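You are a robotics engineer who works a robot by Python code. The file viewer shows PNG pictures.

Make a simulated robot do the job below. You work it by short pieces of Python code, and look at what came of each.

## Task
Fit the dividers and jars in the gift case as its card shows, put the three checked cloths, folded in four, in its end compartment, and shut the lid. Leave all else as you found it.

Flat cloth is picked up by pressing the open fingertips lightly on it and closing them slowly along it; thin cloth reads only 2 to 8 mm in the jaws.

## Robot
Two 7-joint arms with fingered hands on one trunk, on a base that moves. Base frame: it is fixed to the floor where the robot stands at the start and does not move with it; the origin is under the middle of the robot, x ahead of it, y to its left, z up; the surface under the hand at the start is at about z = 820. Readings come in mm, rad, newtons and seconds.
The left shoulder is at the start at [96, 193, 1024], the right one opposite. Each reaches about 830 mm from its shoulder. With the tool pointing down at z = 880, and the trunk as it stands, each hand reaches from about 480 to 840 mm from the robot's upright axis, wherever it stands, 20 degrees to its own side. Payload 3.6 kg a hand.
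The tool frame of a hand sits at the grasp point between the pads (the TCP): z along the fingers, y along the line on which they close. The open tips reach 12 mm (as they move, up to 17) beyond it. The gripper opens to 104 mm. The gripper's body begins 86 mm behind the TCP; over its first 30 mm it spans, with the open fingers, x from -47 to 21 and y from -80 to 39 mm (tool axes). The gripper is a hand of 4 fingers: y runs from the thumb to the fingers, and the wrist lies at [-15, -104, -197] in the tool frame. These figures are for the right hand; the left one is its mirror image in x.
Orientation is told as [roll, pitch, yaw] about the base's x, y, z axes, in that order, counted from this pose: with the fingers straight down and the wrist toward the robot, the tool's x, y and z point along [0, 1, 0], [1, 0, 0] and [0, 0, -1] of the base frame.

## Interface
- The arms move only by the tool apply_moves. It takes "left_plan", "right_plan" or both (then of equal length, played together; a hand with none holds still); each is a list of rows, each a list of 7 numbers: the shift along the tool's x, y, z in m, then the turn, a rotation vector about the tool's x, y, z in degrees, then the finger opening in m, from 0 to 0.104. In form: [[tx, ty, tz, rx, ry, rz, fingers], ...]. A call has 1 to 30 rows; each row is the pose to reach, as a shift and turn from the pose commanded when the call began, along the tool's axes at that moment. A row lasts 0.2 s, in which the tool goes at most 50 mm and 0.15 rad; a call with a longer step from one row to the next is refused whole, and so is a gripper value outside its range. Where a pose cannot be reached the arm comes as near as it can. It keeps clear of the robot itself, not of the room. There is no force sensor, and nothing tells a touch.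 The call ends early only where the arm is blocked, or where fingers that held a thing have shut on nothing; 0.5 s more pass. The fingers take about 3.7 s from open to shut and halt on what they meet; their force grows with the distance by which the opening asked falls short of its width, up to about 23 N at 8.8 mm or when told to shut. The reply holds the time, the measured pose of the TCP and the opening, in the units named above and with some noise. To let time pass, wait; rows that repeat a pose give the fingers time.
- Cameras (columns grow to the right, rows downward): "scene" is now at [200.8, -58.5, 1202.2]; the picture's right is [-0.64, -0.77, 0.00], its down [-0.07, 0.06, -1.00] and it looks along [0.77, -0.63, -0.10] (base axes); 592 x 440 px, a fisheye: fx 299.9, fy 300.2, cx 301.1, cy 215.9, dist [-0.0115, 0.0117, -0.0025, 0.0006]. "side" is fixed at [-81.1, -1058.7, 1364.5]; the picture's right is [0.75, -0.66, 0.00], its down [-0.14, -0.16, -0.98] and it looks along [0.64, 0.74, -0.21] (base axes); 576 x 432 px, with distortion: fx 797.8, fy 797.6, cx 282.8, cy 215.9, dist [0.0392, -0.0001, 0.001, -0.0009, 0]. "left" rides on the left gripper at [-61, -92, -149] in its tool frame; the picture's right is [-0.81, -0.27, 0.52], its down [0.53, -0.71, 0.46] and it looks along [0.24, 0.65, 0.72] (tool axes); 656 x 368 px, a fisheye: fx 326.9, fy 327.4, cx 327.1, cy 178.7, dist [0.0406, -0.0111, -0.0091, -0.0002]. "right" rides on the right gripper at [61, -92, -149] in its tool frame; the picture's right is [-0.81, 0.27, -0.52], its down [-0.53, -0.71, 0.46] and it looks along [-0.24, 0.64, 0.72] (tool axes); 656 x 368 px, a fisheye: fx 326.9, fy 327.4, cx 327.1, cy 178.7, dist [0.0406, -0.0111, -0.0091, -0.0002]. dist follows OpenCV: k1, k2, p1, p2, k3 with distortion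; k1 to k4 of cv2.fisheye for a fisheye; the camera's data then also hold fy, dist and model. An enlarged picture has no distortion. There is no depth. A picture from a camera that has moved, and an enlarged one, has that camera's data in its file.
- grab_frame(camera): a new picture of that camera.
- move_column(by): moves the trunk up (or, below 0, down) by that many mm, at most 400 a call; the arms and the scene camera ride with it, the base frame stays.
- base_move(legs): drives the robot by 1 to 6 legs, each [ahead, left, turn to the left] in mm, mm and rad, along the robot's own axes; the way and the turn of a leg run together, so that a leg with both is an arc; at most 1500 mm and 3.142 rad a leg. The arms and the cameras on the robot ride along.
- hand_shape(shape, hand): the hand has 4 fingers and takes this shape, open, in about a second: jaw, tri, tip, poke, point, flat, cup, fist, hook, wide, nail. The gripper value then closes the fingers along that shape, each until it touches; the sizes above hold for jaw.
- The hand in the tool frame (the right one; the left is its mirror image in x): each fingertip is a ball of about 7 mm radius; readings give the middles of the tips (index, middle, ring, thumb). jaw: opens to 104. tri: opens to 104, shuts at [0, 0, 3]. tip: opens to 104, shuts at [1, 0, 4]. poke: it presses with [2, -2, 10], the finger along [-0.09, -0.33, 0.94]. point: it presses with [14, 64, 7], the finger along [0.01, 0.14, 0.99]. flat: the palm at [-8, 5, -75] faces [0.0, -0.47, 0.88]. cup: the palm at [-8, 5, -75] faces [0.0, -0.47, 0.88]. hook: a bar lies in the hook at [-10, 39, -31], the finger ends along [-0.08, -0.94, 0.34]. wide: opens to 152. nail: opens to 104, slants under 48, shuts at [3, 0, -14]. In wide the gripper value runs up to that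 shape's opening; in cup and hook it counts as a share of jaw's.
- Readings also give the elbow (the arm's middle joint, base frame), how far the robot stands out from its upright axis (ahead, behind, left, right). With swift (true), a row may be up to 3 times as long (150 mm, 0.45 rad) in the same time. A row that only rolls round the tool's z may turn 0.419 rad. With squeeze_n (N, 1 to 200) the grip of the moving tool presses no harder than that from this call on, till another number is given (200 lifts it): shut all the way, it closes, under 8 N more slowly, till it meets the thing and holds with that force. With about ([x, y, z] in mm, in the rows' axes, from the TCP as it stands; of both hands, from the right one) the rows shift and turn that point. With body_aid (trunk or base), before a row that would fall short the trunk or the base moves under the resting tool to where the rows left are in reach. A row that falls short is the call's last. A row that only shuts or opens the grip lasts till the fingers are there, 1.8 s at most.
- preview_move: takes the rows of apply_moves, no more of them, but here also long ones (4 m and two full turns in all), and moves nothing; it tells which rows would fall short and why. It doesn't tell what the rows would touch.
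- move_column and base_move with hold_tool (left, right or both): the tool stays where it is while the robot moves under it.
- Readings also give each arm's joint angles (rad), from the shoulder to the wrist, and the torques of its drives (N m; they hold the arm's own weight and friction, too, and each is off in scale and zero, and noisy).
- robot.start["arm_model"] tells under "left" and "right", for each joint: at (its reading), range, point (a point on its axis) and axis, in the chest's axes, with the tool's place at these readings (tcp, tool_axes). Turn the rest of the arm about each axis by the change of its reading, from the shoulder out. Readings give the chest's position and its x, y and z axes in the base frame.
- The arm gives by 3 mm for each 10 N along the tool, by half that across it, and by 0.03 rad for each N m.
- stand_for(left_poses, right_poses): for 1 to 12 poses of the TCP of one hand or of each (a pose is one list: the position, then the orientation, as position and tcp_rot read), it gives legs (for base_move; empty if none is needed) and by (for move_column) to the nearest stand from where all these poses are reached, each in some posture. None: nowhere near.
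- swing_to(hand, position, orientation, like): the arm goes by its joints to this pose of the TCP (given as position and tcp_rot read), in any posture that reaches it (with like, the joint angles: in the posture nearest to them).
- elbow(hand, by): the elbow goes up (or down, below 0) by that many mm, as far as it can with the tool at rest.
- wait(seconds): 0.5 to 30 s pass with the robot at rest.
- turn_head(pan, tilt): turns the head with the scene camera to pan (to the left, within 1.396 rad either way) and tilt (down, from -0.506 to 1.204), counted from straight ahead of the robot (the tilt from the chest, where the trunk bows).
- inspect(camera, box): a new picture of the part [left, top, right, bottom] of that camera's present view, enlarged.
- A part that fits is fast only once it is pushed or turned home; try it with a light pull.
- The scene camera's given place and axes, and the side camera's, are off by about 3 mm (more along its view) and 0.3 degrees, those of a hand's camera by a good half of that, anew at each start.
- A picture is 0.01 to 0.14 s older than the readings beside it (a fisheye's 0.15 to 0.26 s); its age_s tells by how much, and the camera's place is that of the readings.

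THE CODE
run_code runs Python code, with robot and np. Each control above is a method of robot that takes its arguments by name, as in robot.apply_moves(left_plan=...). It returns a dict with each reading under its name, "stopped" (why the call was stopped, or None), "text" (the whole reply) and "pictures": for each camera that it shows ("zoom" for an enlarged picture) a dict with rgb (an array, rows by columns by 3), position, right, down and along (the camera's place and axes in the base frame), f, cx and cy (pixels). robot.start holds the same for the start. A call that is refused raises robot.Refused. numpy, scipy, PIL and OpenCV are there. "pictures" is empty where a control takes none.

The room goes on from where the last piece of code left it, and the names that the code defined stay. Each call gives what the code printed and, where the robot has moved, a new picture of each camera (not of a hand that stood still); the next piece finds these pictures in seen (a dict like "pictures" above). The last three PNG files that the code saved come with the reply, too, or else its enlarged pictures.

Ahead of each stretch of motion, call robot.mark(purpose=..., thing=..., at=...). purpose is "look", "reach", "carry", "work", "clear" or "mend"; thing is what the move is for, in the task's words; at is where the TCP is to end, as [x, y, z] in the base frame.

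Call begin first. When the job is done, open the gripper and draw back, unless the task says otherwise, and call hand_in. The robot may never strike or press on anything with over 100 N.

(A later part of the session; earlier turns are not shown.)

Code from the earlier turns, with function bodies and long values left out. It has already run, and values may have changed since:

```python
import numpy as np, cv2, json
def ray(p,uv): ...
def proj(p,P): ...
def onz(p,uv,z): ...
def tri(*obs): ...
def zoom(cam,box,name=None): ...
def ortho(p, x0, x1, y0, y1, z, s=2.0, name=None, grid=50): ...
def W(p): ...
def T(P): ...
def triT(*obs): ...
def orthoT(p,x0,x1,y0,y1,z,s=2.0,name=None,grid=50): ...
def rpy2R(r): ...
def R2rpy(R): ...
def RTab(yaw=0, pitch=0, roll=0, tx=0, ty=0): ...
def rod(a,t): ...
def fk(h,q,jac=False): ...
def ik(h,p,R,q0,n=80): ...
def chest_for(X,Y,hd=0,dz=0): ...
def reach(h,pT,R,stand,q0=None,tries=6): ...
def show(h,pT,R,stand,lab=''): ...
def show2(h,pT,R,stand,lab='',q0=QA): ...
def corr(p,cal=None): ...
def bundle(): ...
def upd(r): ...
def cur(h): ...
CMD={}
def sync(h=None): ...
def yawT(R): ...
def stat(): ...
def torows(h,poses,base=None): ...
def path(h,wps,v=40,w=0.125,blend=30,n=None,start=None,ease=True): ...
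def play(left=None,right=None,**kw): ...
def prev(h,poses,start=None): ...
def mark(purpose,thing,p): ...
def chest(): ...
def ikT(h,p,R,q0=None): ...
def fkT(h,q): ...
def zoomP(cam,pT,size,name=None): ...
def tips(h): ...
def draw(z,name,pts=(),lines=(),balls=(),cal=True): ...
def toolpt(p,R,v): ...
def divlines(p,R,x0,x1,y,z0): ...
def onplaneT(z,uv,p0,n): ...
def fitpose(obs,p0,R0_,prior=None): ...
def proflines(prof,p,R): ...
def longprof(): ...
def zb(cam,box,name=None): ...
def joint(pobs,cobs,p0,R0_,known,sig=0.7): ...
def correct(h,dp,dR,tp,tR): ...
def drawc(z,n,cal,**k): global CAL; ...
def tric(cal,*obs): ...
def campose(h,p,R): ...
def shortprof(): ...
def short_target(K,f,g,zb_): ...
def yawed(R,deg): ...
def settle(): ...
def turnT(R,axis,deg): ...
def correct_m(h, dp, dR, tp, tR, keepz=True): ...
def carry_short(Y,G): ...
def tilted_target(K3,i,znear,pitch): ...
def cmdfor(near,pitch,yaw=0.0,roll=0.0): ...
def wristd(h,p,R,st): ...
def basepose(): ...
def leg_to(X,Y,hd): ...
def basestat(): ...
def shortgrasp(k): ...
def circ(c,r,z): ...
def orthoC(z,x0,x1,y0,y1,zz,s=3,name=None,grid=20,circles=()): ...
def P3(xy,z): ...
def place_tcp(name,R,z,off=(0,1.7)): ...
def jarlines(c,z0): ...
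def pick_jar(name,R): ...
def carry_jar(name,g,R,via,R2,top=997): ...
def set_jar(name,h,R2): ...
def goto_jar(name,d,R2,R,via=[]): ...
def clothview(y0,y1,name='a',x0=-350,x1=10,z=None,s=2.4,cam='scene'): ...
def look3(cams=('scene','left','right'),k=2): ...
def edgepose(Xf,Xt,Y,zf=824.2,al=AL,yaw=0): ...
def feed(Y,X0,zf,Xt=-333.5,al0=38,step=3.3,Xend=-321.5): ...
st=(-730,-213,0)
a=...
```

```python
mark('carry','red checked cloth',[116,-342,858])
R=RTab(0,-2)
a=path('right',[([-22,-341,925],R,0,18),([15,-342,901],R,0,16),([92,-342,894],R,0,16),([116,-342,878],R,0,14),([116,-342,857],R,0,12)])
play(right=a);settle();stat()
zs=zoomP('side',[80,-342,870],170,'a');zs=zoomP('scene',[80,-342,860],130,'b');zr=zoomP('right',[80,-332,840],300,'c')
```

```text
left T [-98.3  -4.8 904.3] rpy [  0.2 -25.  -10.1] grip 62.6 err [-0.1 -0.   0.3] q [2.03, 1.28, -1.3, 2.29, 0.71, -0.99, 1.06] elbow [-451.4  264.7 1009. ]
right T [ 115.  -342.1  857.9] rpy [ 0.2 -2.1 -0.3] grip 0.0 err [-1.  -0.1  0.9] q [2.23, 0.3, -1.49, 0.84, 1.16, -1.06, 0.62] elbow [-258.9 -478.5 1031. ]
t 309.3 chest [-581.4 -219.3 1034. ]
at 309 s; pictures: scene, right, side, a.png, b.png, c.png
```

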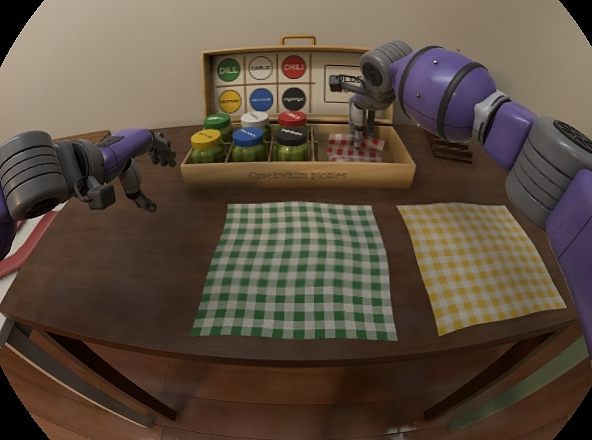

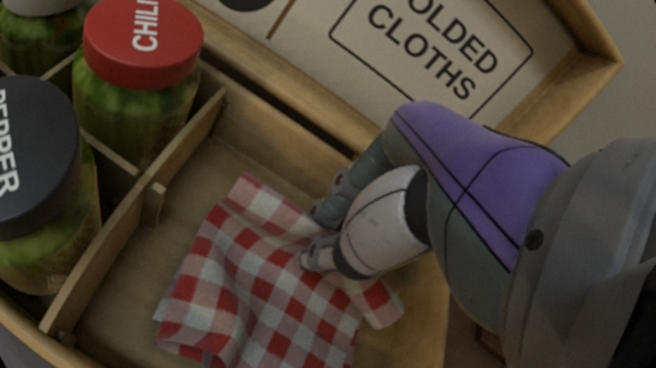

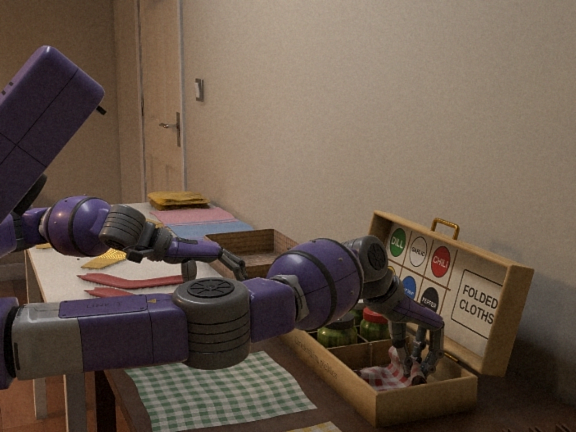

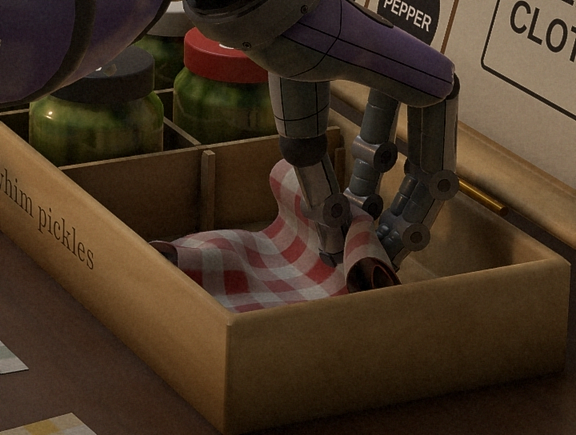

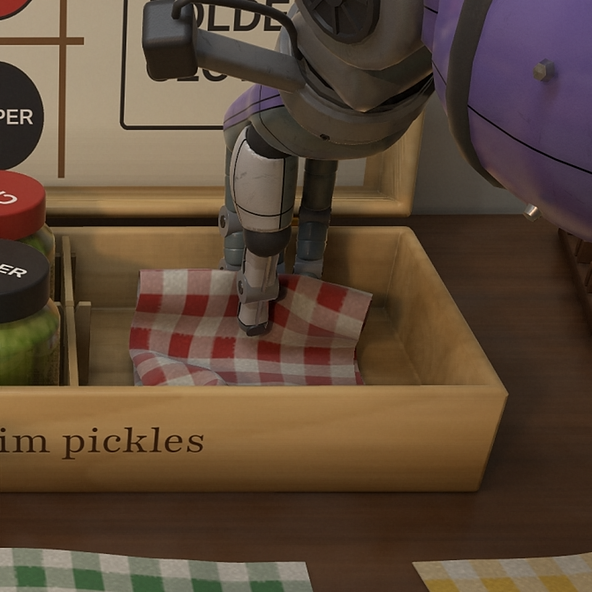

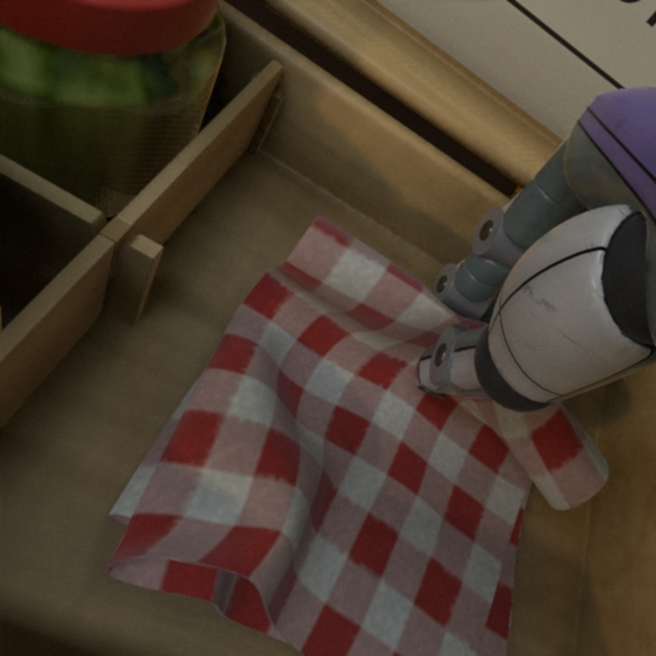

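```python
R=RTab(0,-2)
play(right=path('right',[([118,-342,847],R,0,7)]))
mark('clear','red checked cloth',[20,-330,945])
a=[(np.array([118,-342,847.]),R,18),(np.array([117,-342,849.]),R,32),(np.array([117,-342,855.]),R,36)]
a+=path('right',[([119,-342,875],R,40,9),([112,-342,910],RTab(0,-8),50,18),([20,-335,940],RTab(0,-22),56,35)],start=a[-1])
play(right=a);settle();stat()
zs=zoomP('side',[80,-342,850],150,'a');zs=zoomP('scene',[80,-342,850],110,'b');zr=zoomP('right',[80,-332,840],220,'c')
```

```text
left T [-98.2  -4.8 904.4] rpy [  0.2 -25.  -10.1] grip 62.6 err [ 0.  -0.1  0.4] q [2.03, 1.28, -1.31, 2.29, 0.7, -0.99, 1.06] elbow [-451.4  264.7 1010. ]
right T [  18.3 -335.4  941.6] rpy [ -0.1 -21.9  -0.2] grip 55.0 err [-1.7 -0.4  1.6] q [2.35, 0.7, -1.56, 1.78, 0.75, -1.21, 1.24] elbow [-310.7 -590.9 1060. ]
t 314.3 chest [-581.6 -219.3 1035. ]
at 314 s; pictures: scene, right, side, a.png, b.png, c.png
```

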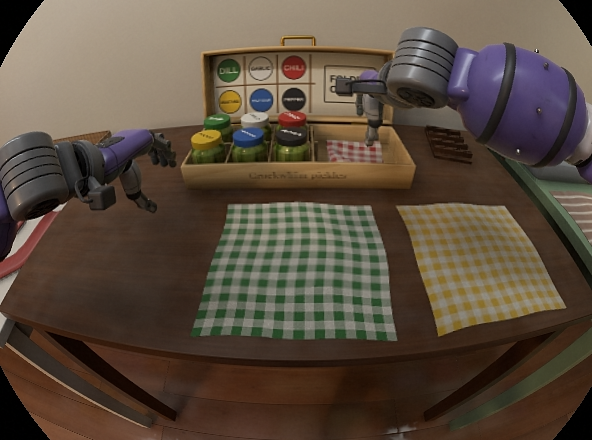

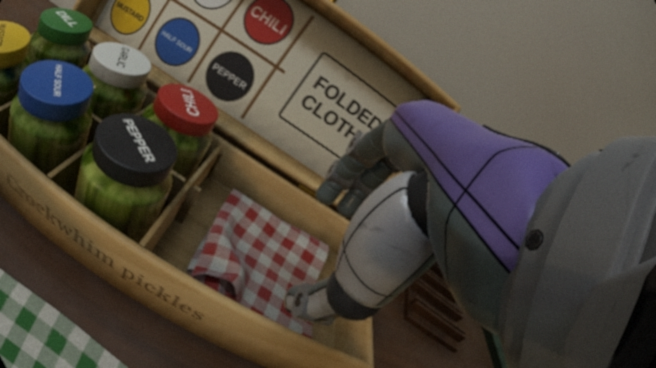

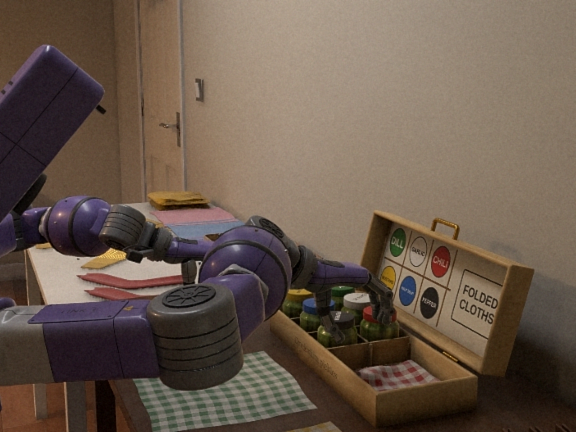

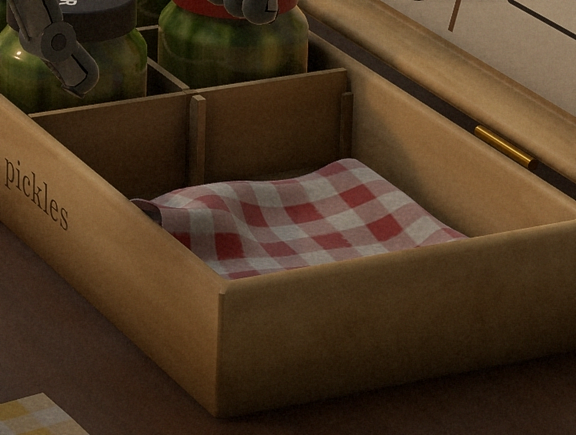

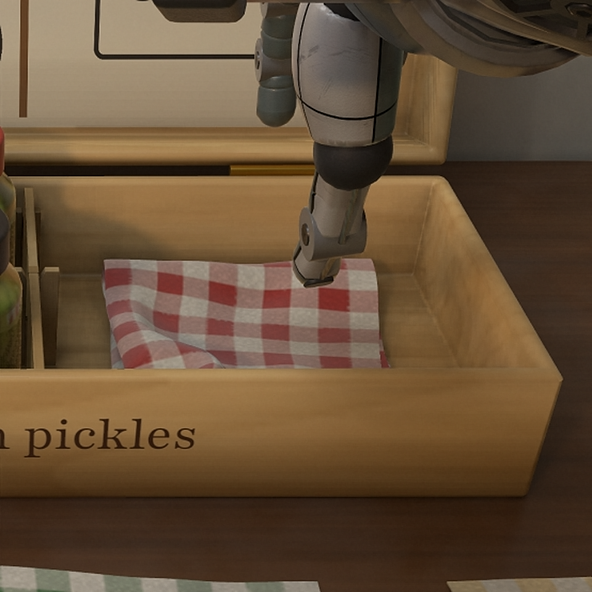

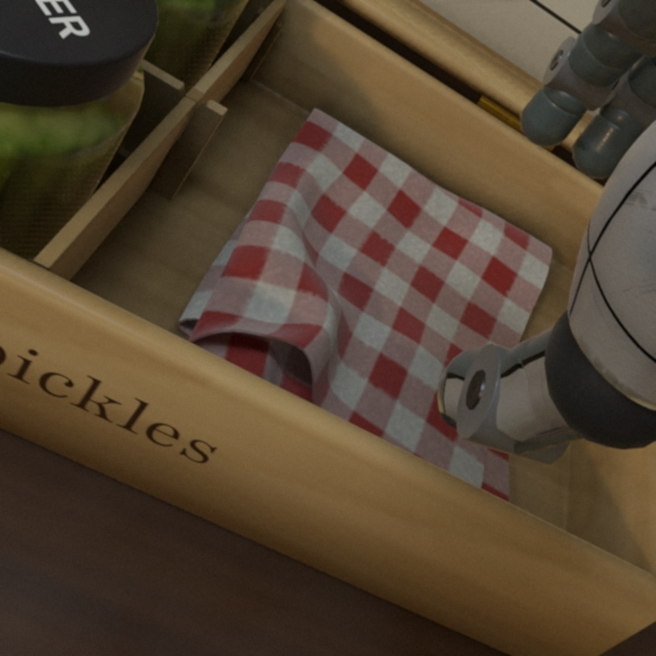

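```python
clothview(-420,0,name='a',x0=-370,x1=-10,z=818.5)
mark('reach','green checked cloth',[-305,-108,810])
upd(robot.base_move(legs=[leg_to(-862,-208,0)]));sync();basestat();settle();stat()
for cam,n in (('left','b'),('right','c')):
    z=robot.grab_frame(camera=cam)['pictures'][cam];z['cam']=cam
    orthoC(z,-370,-10,-420,0,818.5,2.4,n,grid=25)
```

```text
base T [-872.6 -207.6] hd -0.1
left T [-309.     5.7  904.4] rpy [  0.2 -25.  -10.2] grip 62.6 err [-0.1  0.1 -0.3] q [2.03, 1.28, -1.31, 2.29, 0.7, -0.99, 1.06] elbow [-661.8  275.8 1010. ]
right T [-193.1 -325.1  941.4] rpy [ -0.1 -21.9  -0.3] grip 55.0 err [-0.1  0.2 -0.3] q [2.35, 0.7, -1.56, 1.78, 0.75, -1.21, 1.24] elbow [-522.4 -579.2 1060. ]
t 316.8 chest [-792.8 -207.6 1035. ]
at 317 s; pictures: scene, right, left, side, a.png, b.png, c.png
```

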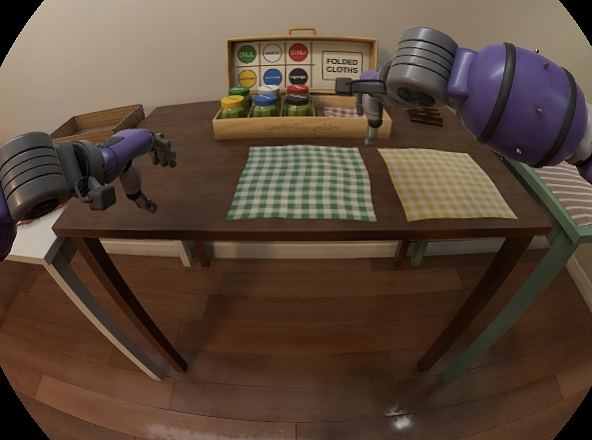

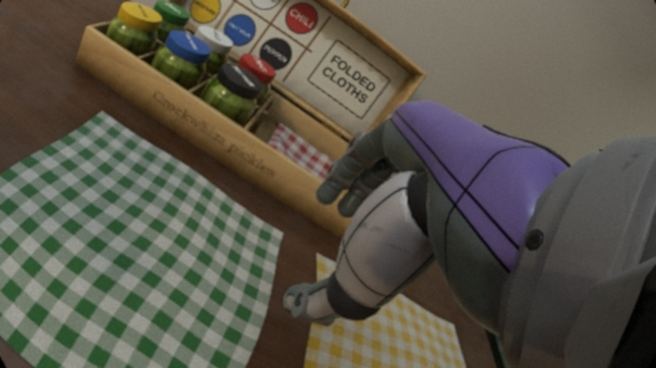

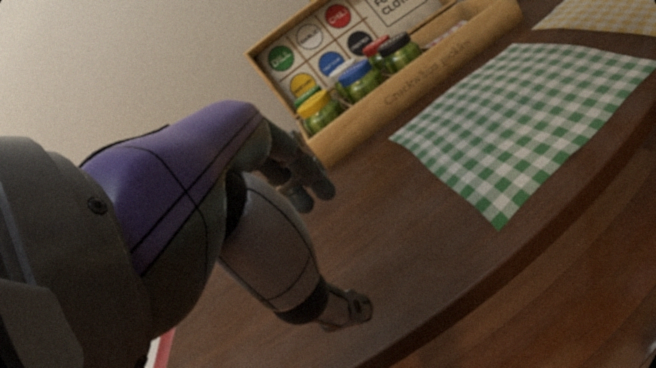

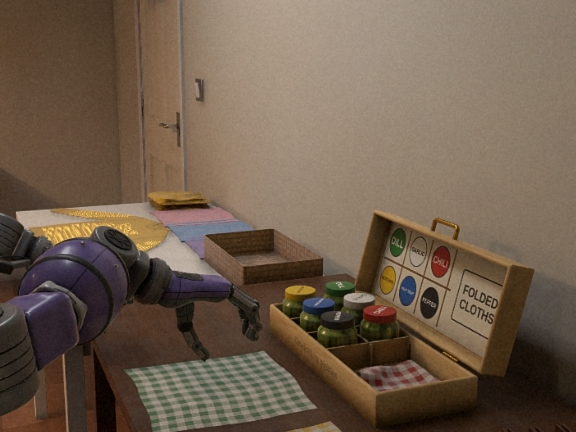

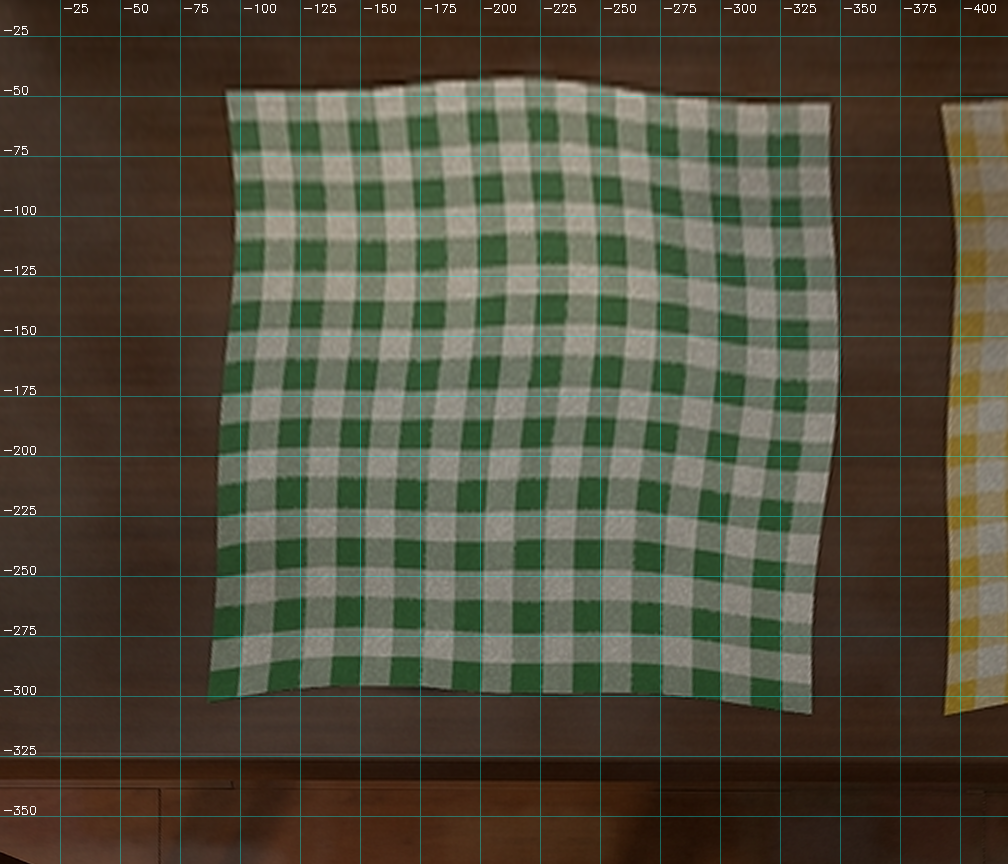

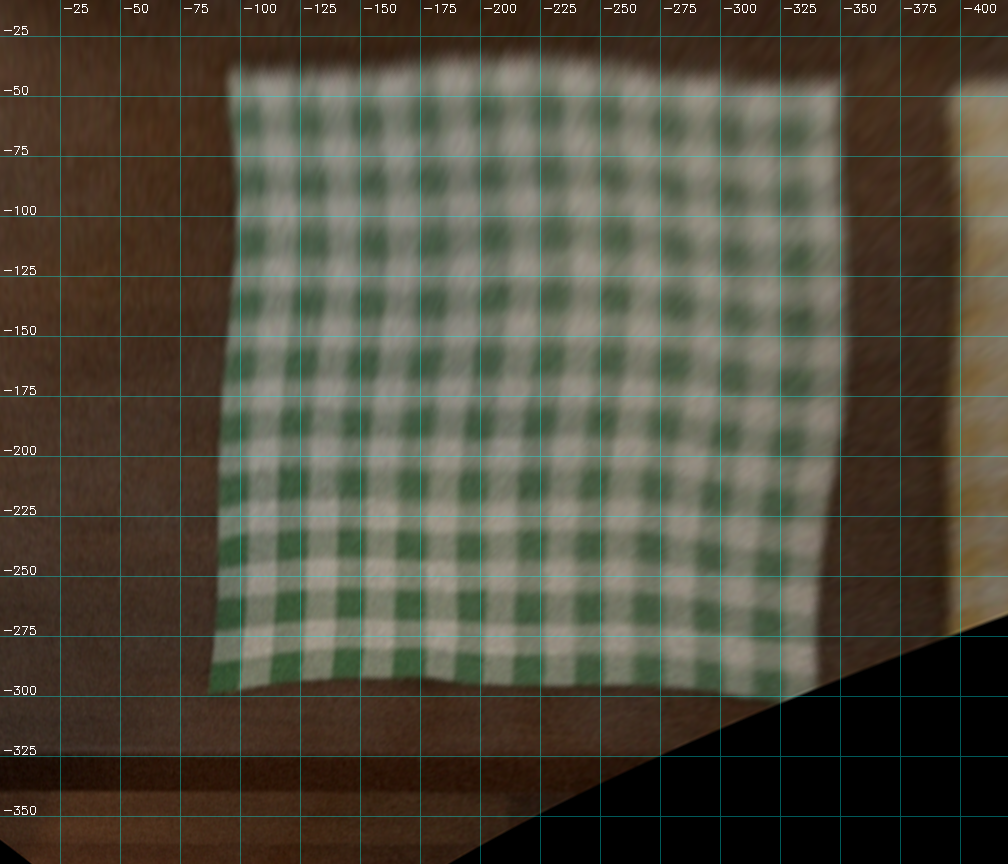

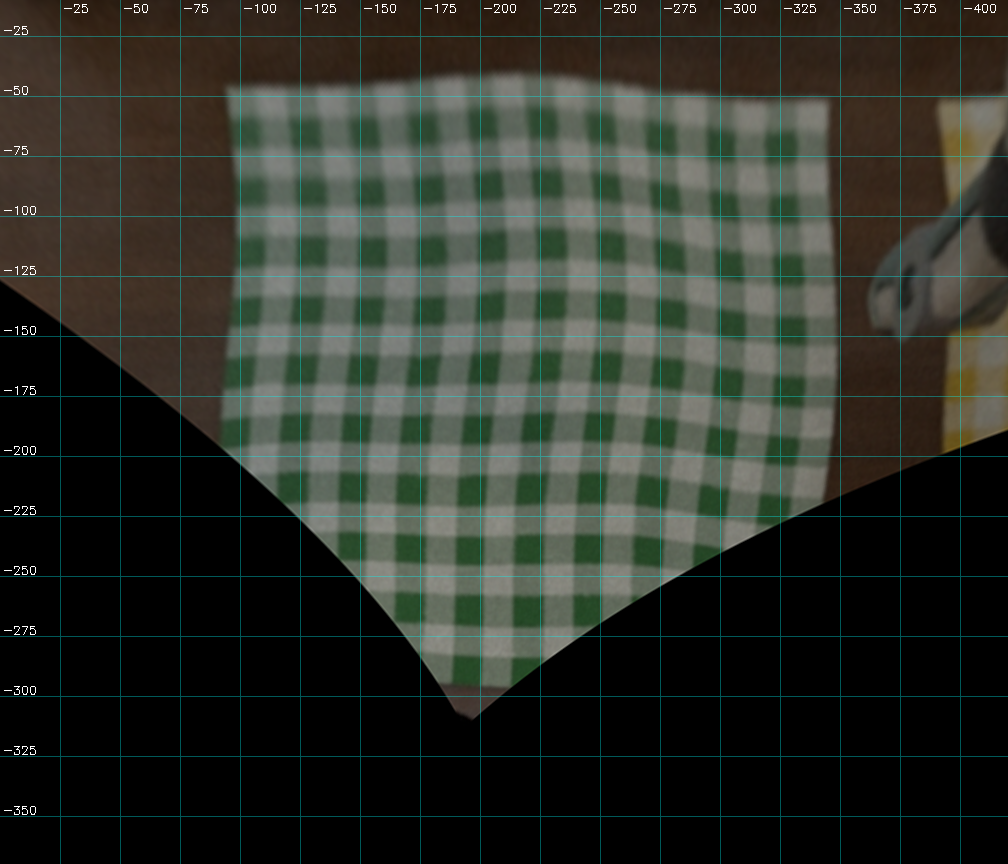

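```python
def feed2(Ys,X0s,zf,al0=35,n=None,Xt=-333.5,Xend=-321.5):
    out={}
    n=n or int(np.ceil(max(x-(Xend+1) for x in X0s.values())/3.7))
    for h in Ys:
        out[h]=feed(Ys[h],X0s[h],zf,Xt=Xt,al0=al0,step=(X0s[h]-(Xend+1))/n+1e-6,Xend=Xend)
    return out
Fd=feed2({'left':-111,'right':-312},{'left':-270,'right':-274},823.6)
pl_={}
for h in Fd:
    p,R,g=Fd[h][0]
    pl_[h]=path(h,[([p[0]-3,p[1],872],R,g,30),(p+[-1,0,20],R,g,20),(p+[0,0,4],R,g,9)],n=10)
play(**pl_);stat()
for h in('left','right'): print(h,np.round(tips(h),1).tolist())
zoomP('side',[-290,-210,815],260,'c')
mark('work','green checked cloth',Fd['left'][-1][0])
play(**Fd);stat()
for h in('left','right'): print(h,np.round(tips(h),1).tolist())
zoomP('right',[-325,-111,822],90,'a');zoomP('left',[-325,-312,822],90,'b')
clothview(-420,0,name='c',x0=-370,x1=-10,z=818.5)
```

```text
left T [-304.6 -110.9  810.7] rpy [  0.1 -34.9  -0. ] grip 64.9 err [-0.4  0.1 -0. ] q [1.77, 0.8, -1.5, 2.27, -0.08, -1.48, 1.53] elbow [-559.9  187.5  922. ]
right T [-305.5 -312.   811.7] rpy [  0.  -35.1  -0. ] grip 58.6 err [ 0.6 -0.  -0.4] q [2.01, 0.81, -1.78, 2.28, -0.04, -1.47, 1.71] elbow [-547.6 -607.1  971. ]
t 319.8 chest [-792.8 -207.6 1034.9]
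left [[-269.2, -117.0, 830.5], [-269.8, -100.1, 830.1], [-270.8, -83.7, 832.6], [-336.3, -110.7, 784.5]]
right [[-273.4, -306.3, 830.4], [-273.5, -322.7, 829.5], [-273.8, -340.2, 832.8], [-335.2, -311.4, 787.4]]
left T [-330.9 -111.3  824.5] rpy [  0.  -42.1  -0.2] grip 0.0 err [-1.4 -0.3  1.5] q [1.72, 0.82, -1.56, 2.38, -0.29, -1.56, 1.56] elbow [-568.8  191.8  913. ]
right T [-328.5 -311.4  826.4] rpy [  0.3 -42.3  -0.4] grip 0.0 err [1.  0.6 3.4] q [1.97, 0.82, -1.81, 2.38, -0.23, -1.58, 1.74] elbow [-552.9 -610.   960. ]
t 323.9 chest [-793.6 -207.6 1035.3]
left [[-321.4, -116.8, 827.3], [-322.1, -100.3, 827.7], [-328.1, -84.3, 827.3], [-332.7, -111.6, 819.5]]
right [[-320.7, -305.5, 827.2], [-320.9, -322.3, 828.0], [-327.6, -339.3, 826.2], [-332.3, -310.8, 819.5]]
at 324 s; pictures: scene, right, left, side, a.png, b.png, c.png
```

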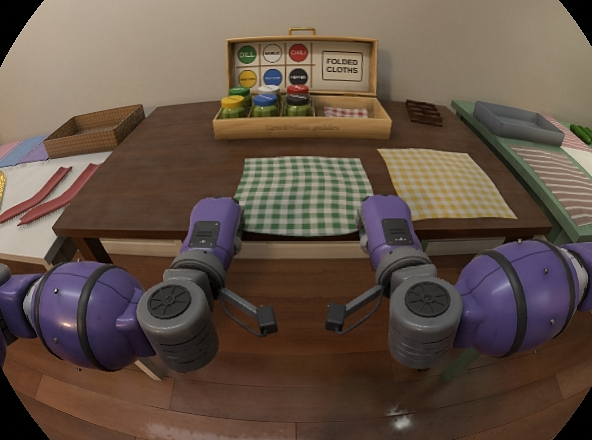

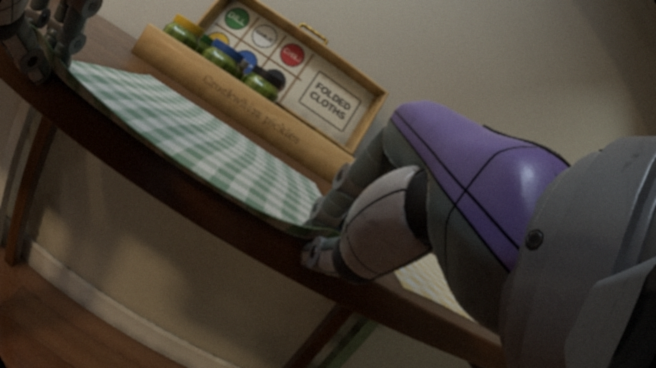

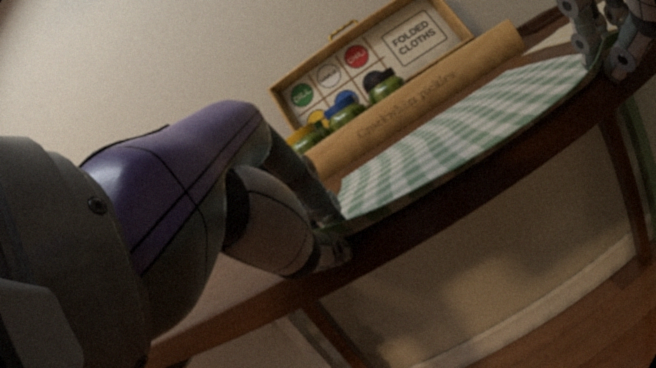

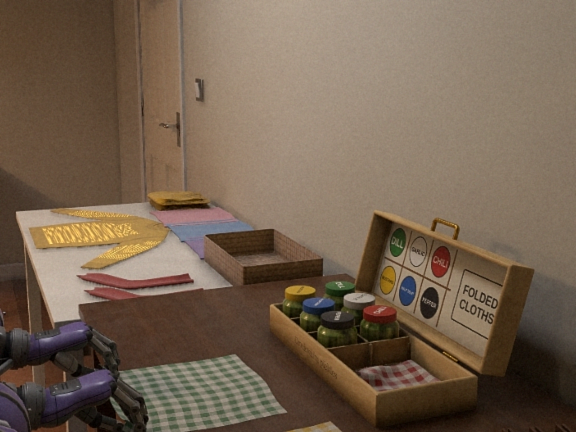

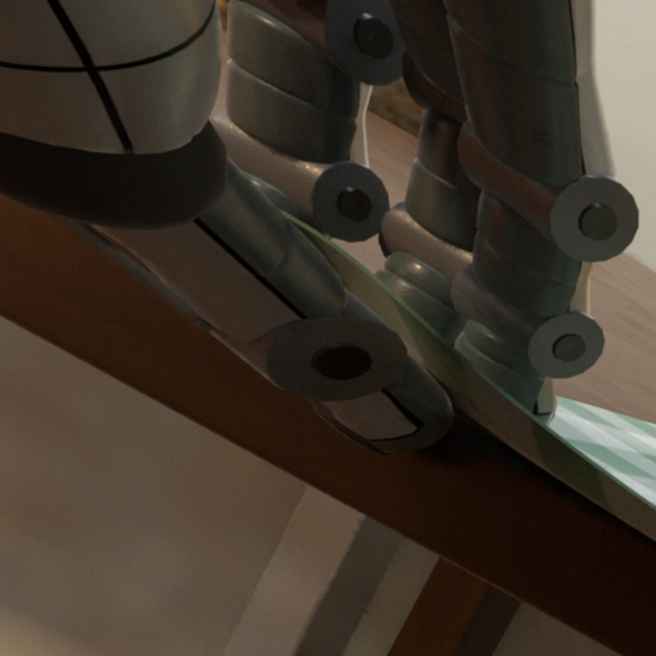

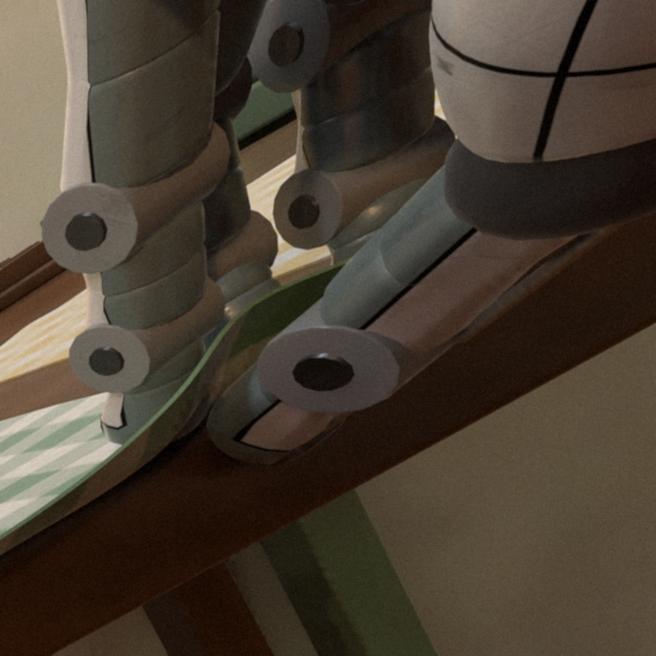

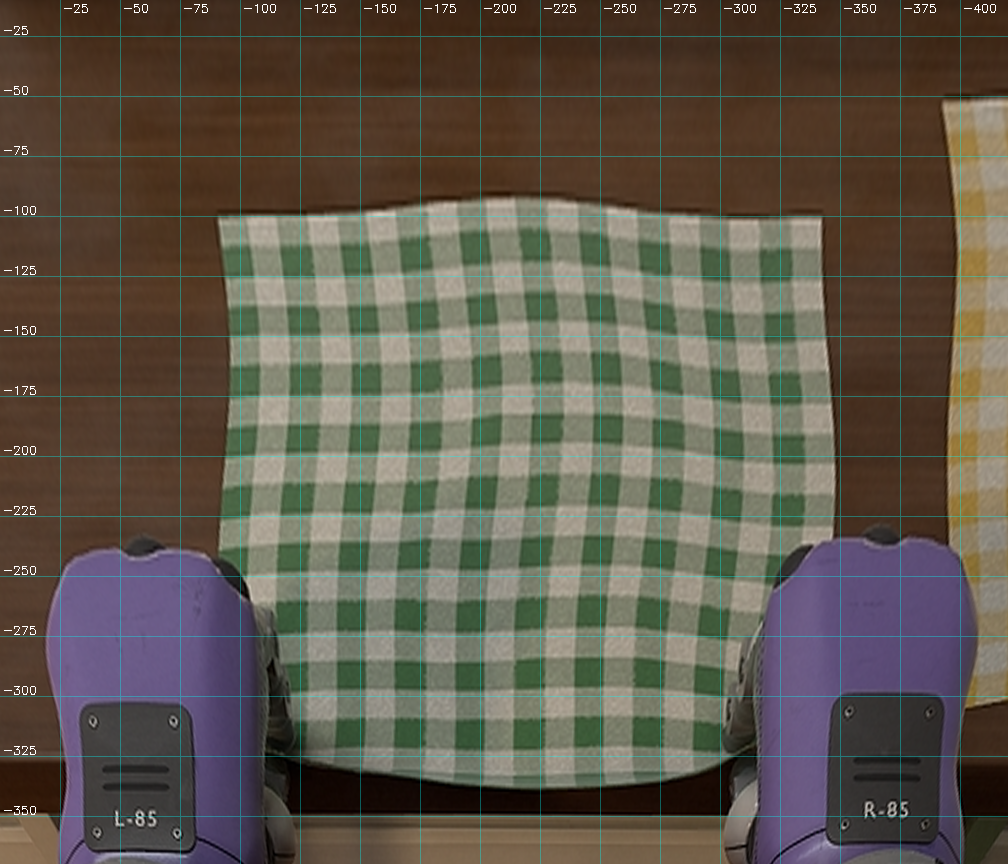

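```python
def arc1(F):
    pl_={}
    for h in F:
        p=CMD[h][0];y0=p[1];y1=F[h][1];dx=F[h][0]+142
        pl_[h]=path(h,[([-331,y0,842],RTab(0,-40),0,12),([-322,y0+(y1-y0)*.2,888],RTab(0,-32),0,22),([-278,y0+(y1-y0)*.5,912],RTab(0,-22),0,28),
                   ([-226+dx*.5,y0+(y1-y0)*.8,906],RTab(0,-12),0,28),([-180+dx,y1,880],RTab(0,-3),0,24)],n=13)
    return pl_
F={'left':np.array([-143,-114.]),'right':np.array([-143,-315.])}
mark('work','green checked cloth',P3(F['left'],837))
play(**arc1(F));stat()
z=zoomP('side',[-200,-210,850],300,'a')
for cam,n in (('left','b'),('right','c')):
    z=robot.grab_frame(camera=cam)['pictures'][cam];z['cam']=cam
    orthoC(z,-370,-10,-420,0,818.5,2.4,n,grid=25)
```

```text
left T [-181.5 -114.6  880.2] rpy [-0.1 -2.9 -0.1] grip 0.0 err [-0.5 -0.6  0.2] q [2.1, 0.48, -1.24, 1.44, 0.89, -1.39, 0.89] elbow [-488.8  105.4 1001. ]
right T [-180.3 -314.1  880. ] rpy [ 0.3 -2.9  0.1] grip 0.0 err [0.7 0.9 0. ] q [2.28, 0.54, -1.53, 1.44, 1.06, -1.23, 0.97] elbow [-496.2 -536.1 1046. ]
t 327.1 chest [-793.2 -207.6 1035.9]
at 327 s; pictures: scene, right, left, side, a.png, b.png, c.png
```

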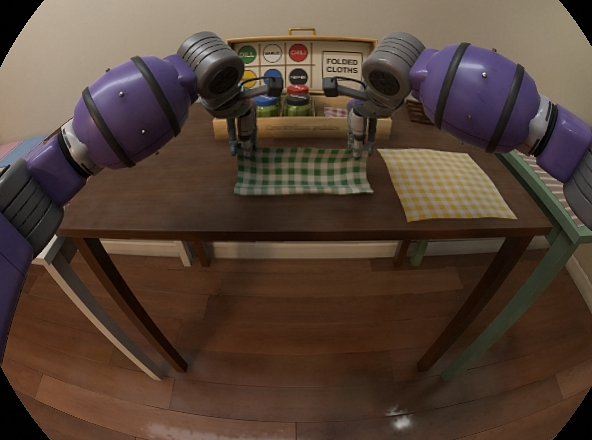

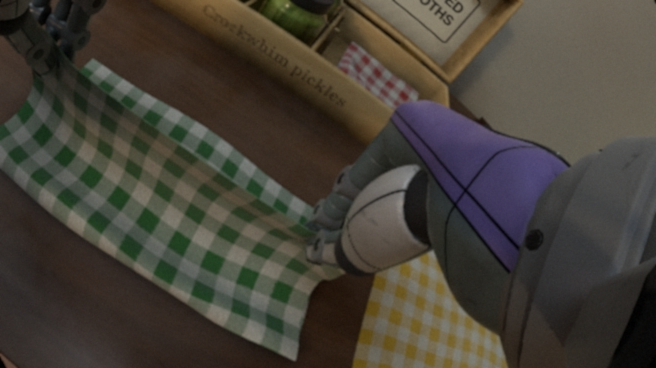

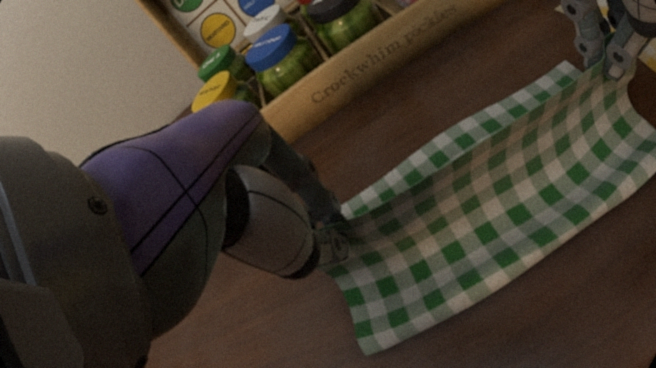

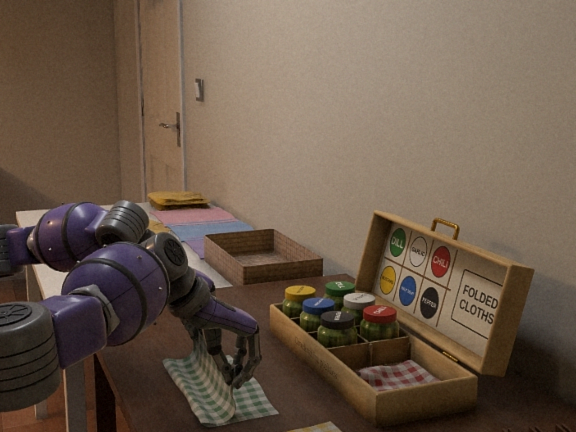

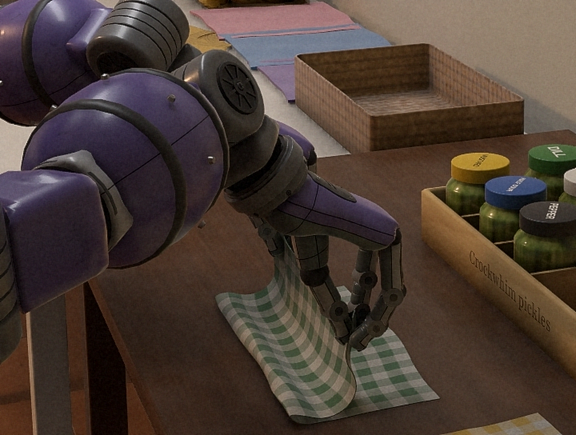

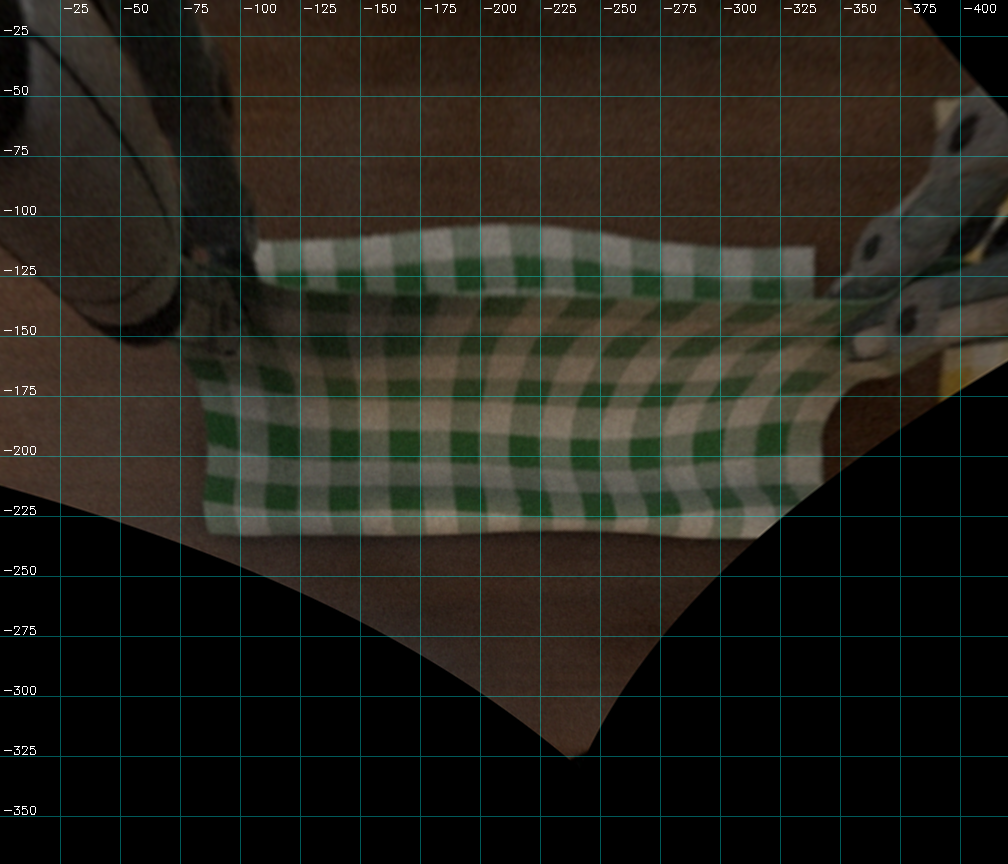

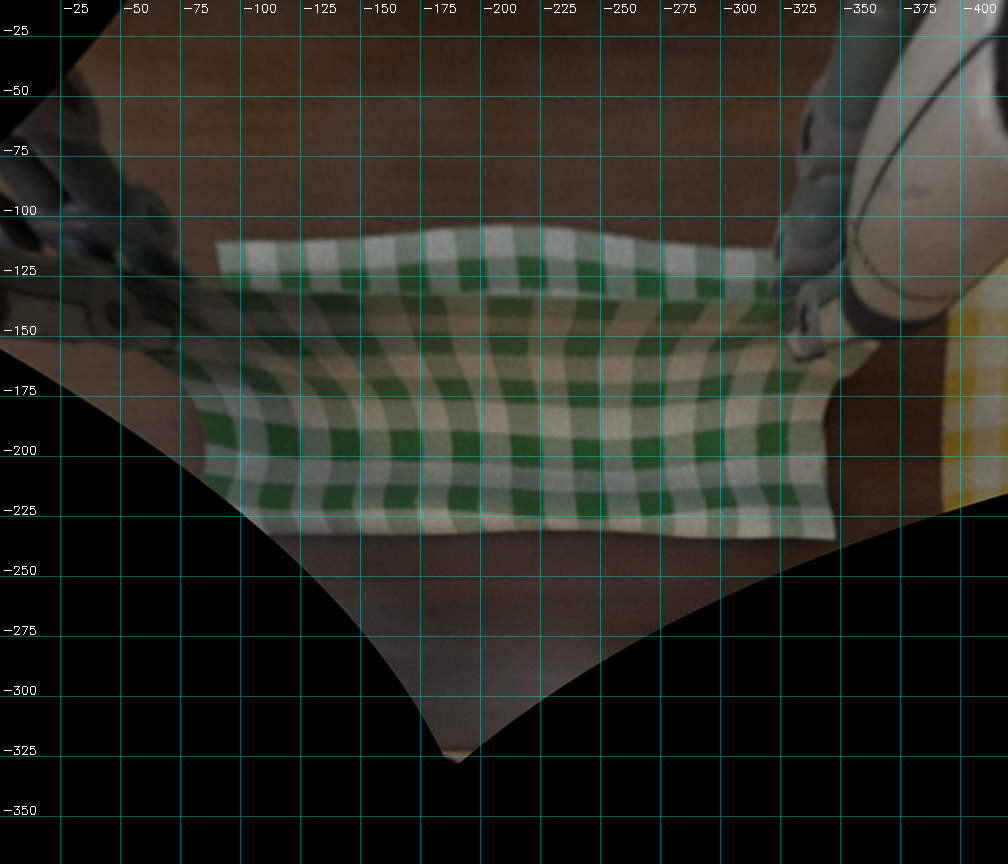

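```python
def lay1(F):
    R=RTab(0,3);pl_={}
    for h in F: pl_[h]=path(h,[(P3(F[h]+[-5,0],852),R,0,18),(P3(F[h],837),R,0,10)],n=5)
    return pl_
def rel1(F,h,more,n=None):
    R=CMD[h][1]
    a=[(P3(F[h],837),R,22),(P3(F[h]+[4,0],838),R,36),(P3(F[h]+[8,0],841),R,50)]
    return a+path(h,[(P3(F[h]+[14,0],858),R,64,9)]+more,start=a[-1],n=n,w=0.13)
F={'left':np.array([-144,-114.]),'right':np.array([-145,-315.])}
play(**lay1(F))
C0=np.array([-171,-215.])
mark('clear','green checked cloth',P3(C0+[0,-15],872))
Rr=rel1(F,'right',[([-135,-305,880],RTab(10,0),90,18),(P3(C0+[0,-12],868),RTab(54,-0.8),104,25)])
L=rel1(F,'left',[([-135,-100,885],RTab(0,0),64,18),([-195,-15,900],RTab(-8,-10),64,45),([-300,5,905],RTab(-10,-25),64,35)],n=len(Rr)-3)
play(left=L,right=Rr);settle();stat()
zz=clothview(-420,0,name='a',x0=-370,x1=-10,z=820)
z=zoomP('side',[-180,-210,830],240,'b')
z=robot.grab_frame(camera='left')['pictures']['left'];z['cam']='left';orthoC(z,-370,-10,-420,0,820,2.4,'c',grid=25)
```

```text
left T [-299.9    4.9  905.4] rpy [ -0.  -25.   -9.9] grip 62.4 err [ 0.1 -0.1  0.4] q [1.83, 1.24, -1.08, 2.25, 0.71, -1.03, 0.99] elbow [-652.9  271.5  990. ]
right T [-170.7 -226.4  867.8] rpy [ 0.3 -0.9 54. ] grip 97.6 err [ 0.3  0.6 -0.2] q [2.17, 0.29, -1.3, 0.92, 1.6, -1.13, -0.36] elbow [-470.1 -462.4 1017. ]
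t 333.5 chest [-792.9 -207.6 1035.5]
at 334 s; pictures: scene, right, left, side, a.png, b.png, c.png
```

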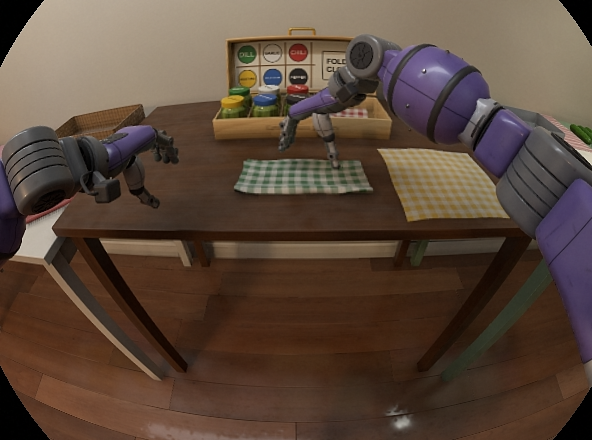

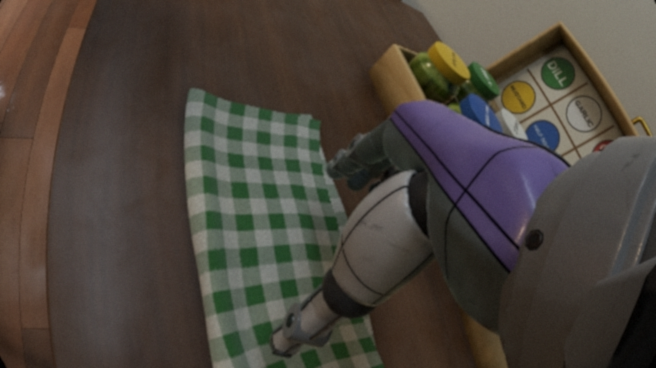

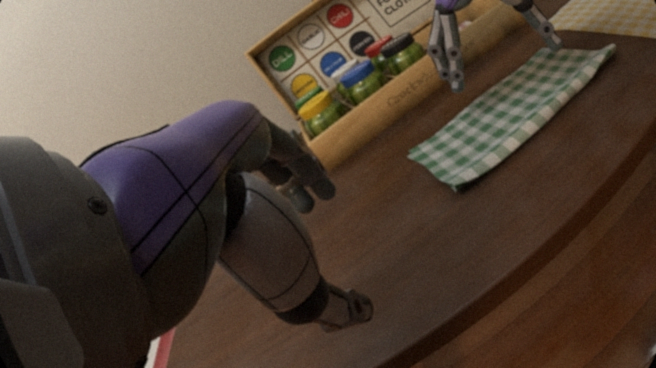

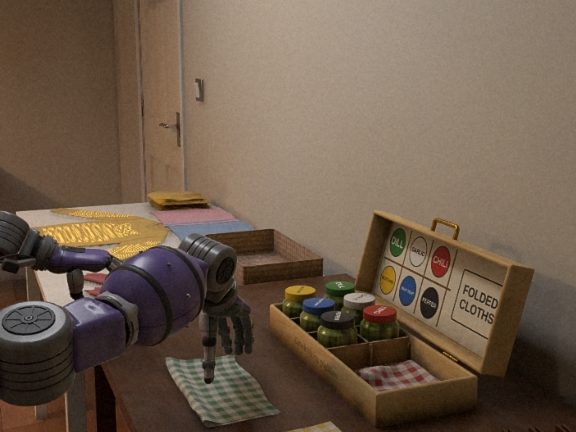

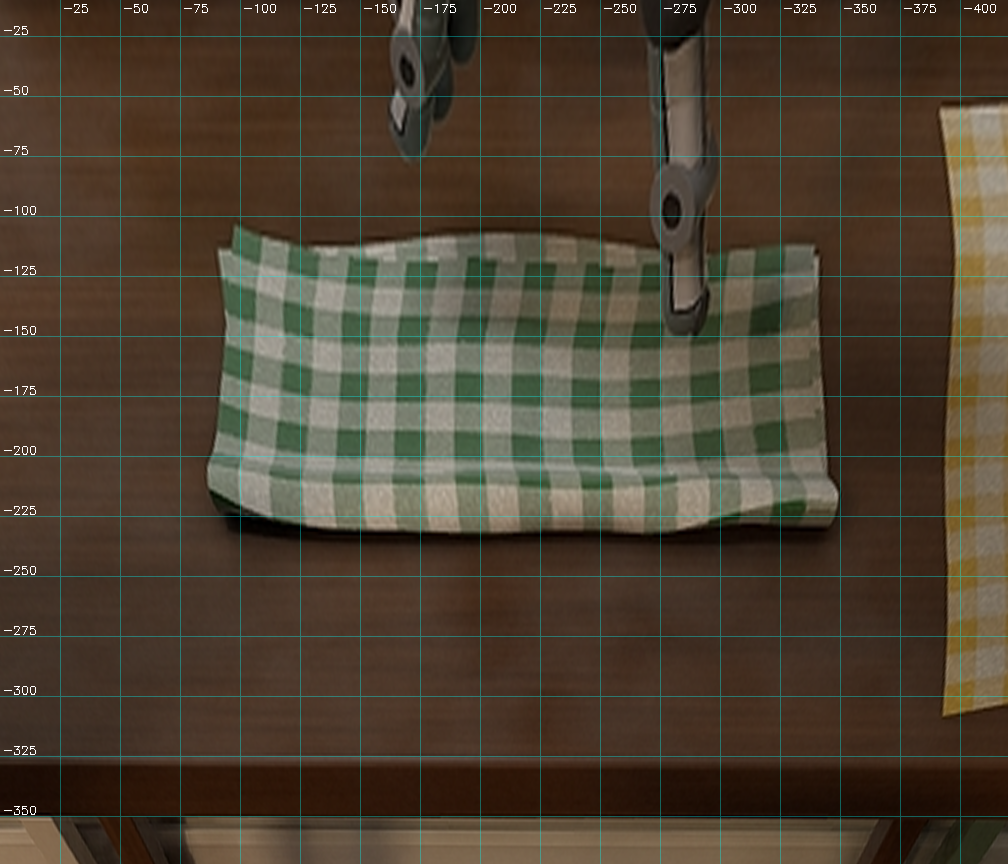

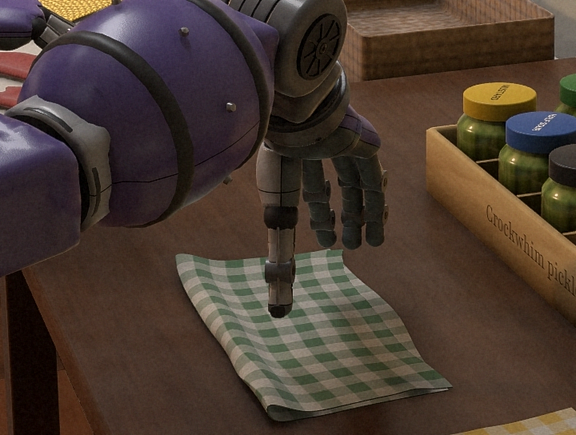

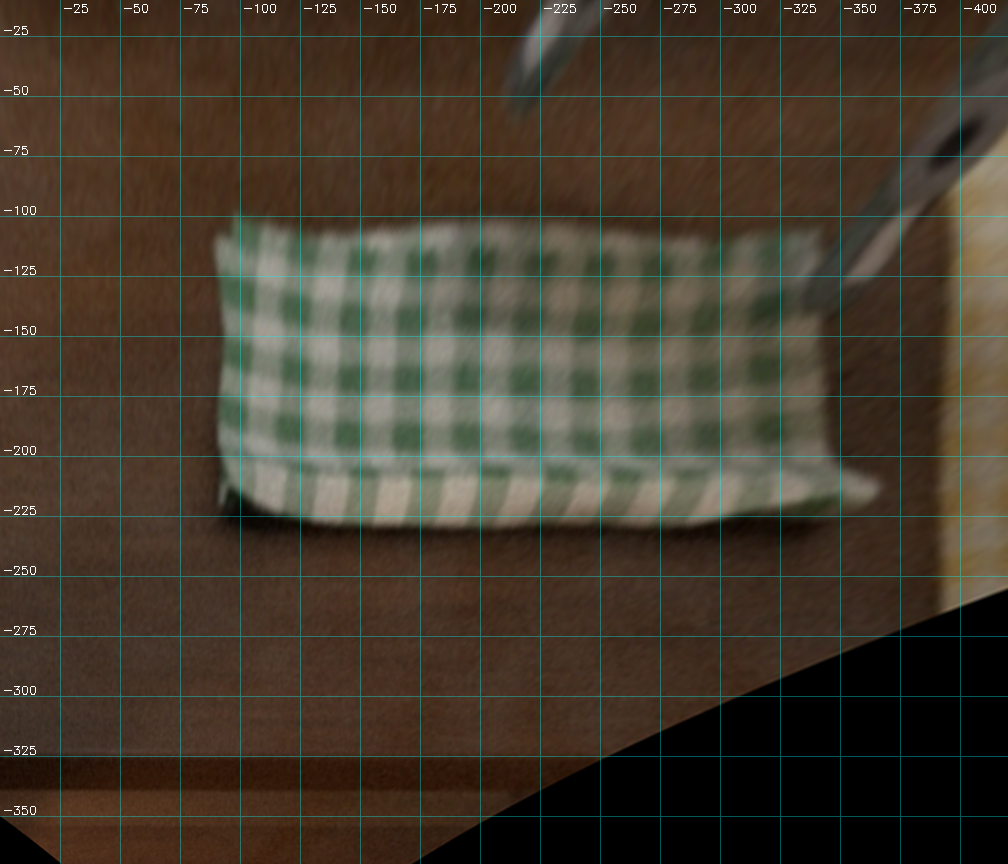

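```python
C0=np.array([-170,-216.]);C1=np.array([-192,-224.]);zc=829.6
mark('reach','green checked cloth',P3(C0,zc))
play(right=path('right',[(P3(C0,848),RTab(60,-0.8),104,15),(P3(C0,836),RTab(60,-0.8),104,8),(P3(C0,zc),RTab(60,-0.8),104,5)],w=0.13))
mark('work','green checked cloth',P3(C1,zc))
play(right=path('right',[(P3(C1,zc),RTab(-32,-0.8),104)],w=0.115));stat()
zz=clothview(-420,0,name='a',x0=-370,x1=-10,z=820)
z=robot.grab_frame(camera='left')['pictures']['left'];z['cam']='left';orthoC(z,-370,-10,-420,0,820,2.4,'c',grid=25)
z=zoomP('side',[-190,-220,830],240,'b')
```

```text
left T [-300.3    4.6  905.5] rpy [  0. -25. -10.] grip 62.4 err [-0.3 -0.4  0.5] q [1.84, 1.24, -1.08, 2.25, 0.72, -1.03, 0.99] elbow [-652.9  271.5  989. ]
right T [-191.1 -224.5  831.3] rpy [  0.2  -1.2 -31.9] grip 97.0 err [ 0.9 -0.5  1.7] q [2.22, 0.13, -1.58, 1.17, 0.92, -1.58, 1.59] elbow [-464.2 -412.6 1026. ]
t 339.6 chest [-792.9 -207.6 1034.6]
at 341 s; pictures: scene, right, side, a.png, c.png, b.png
```

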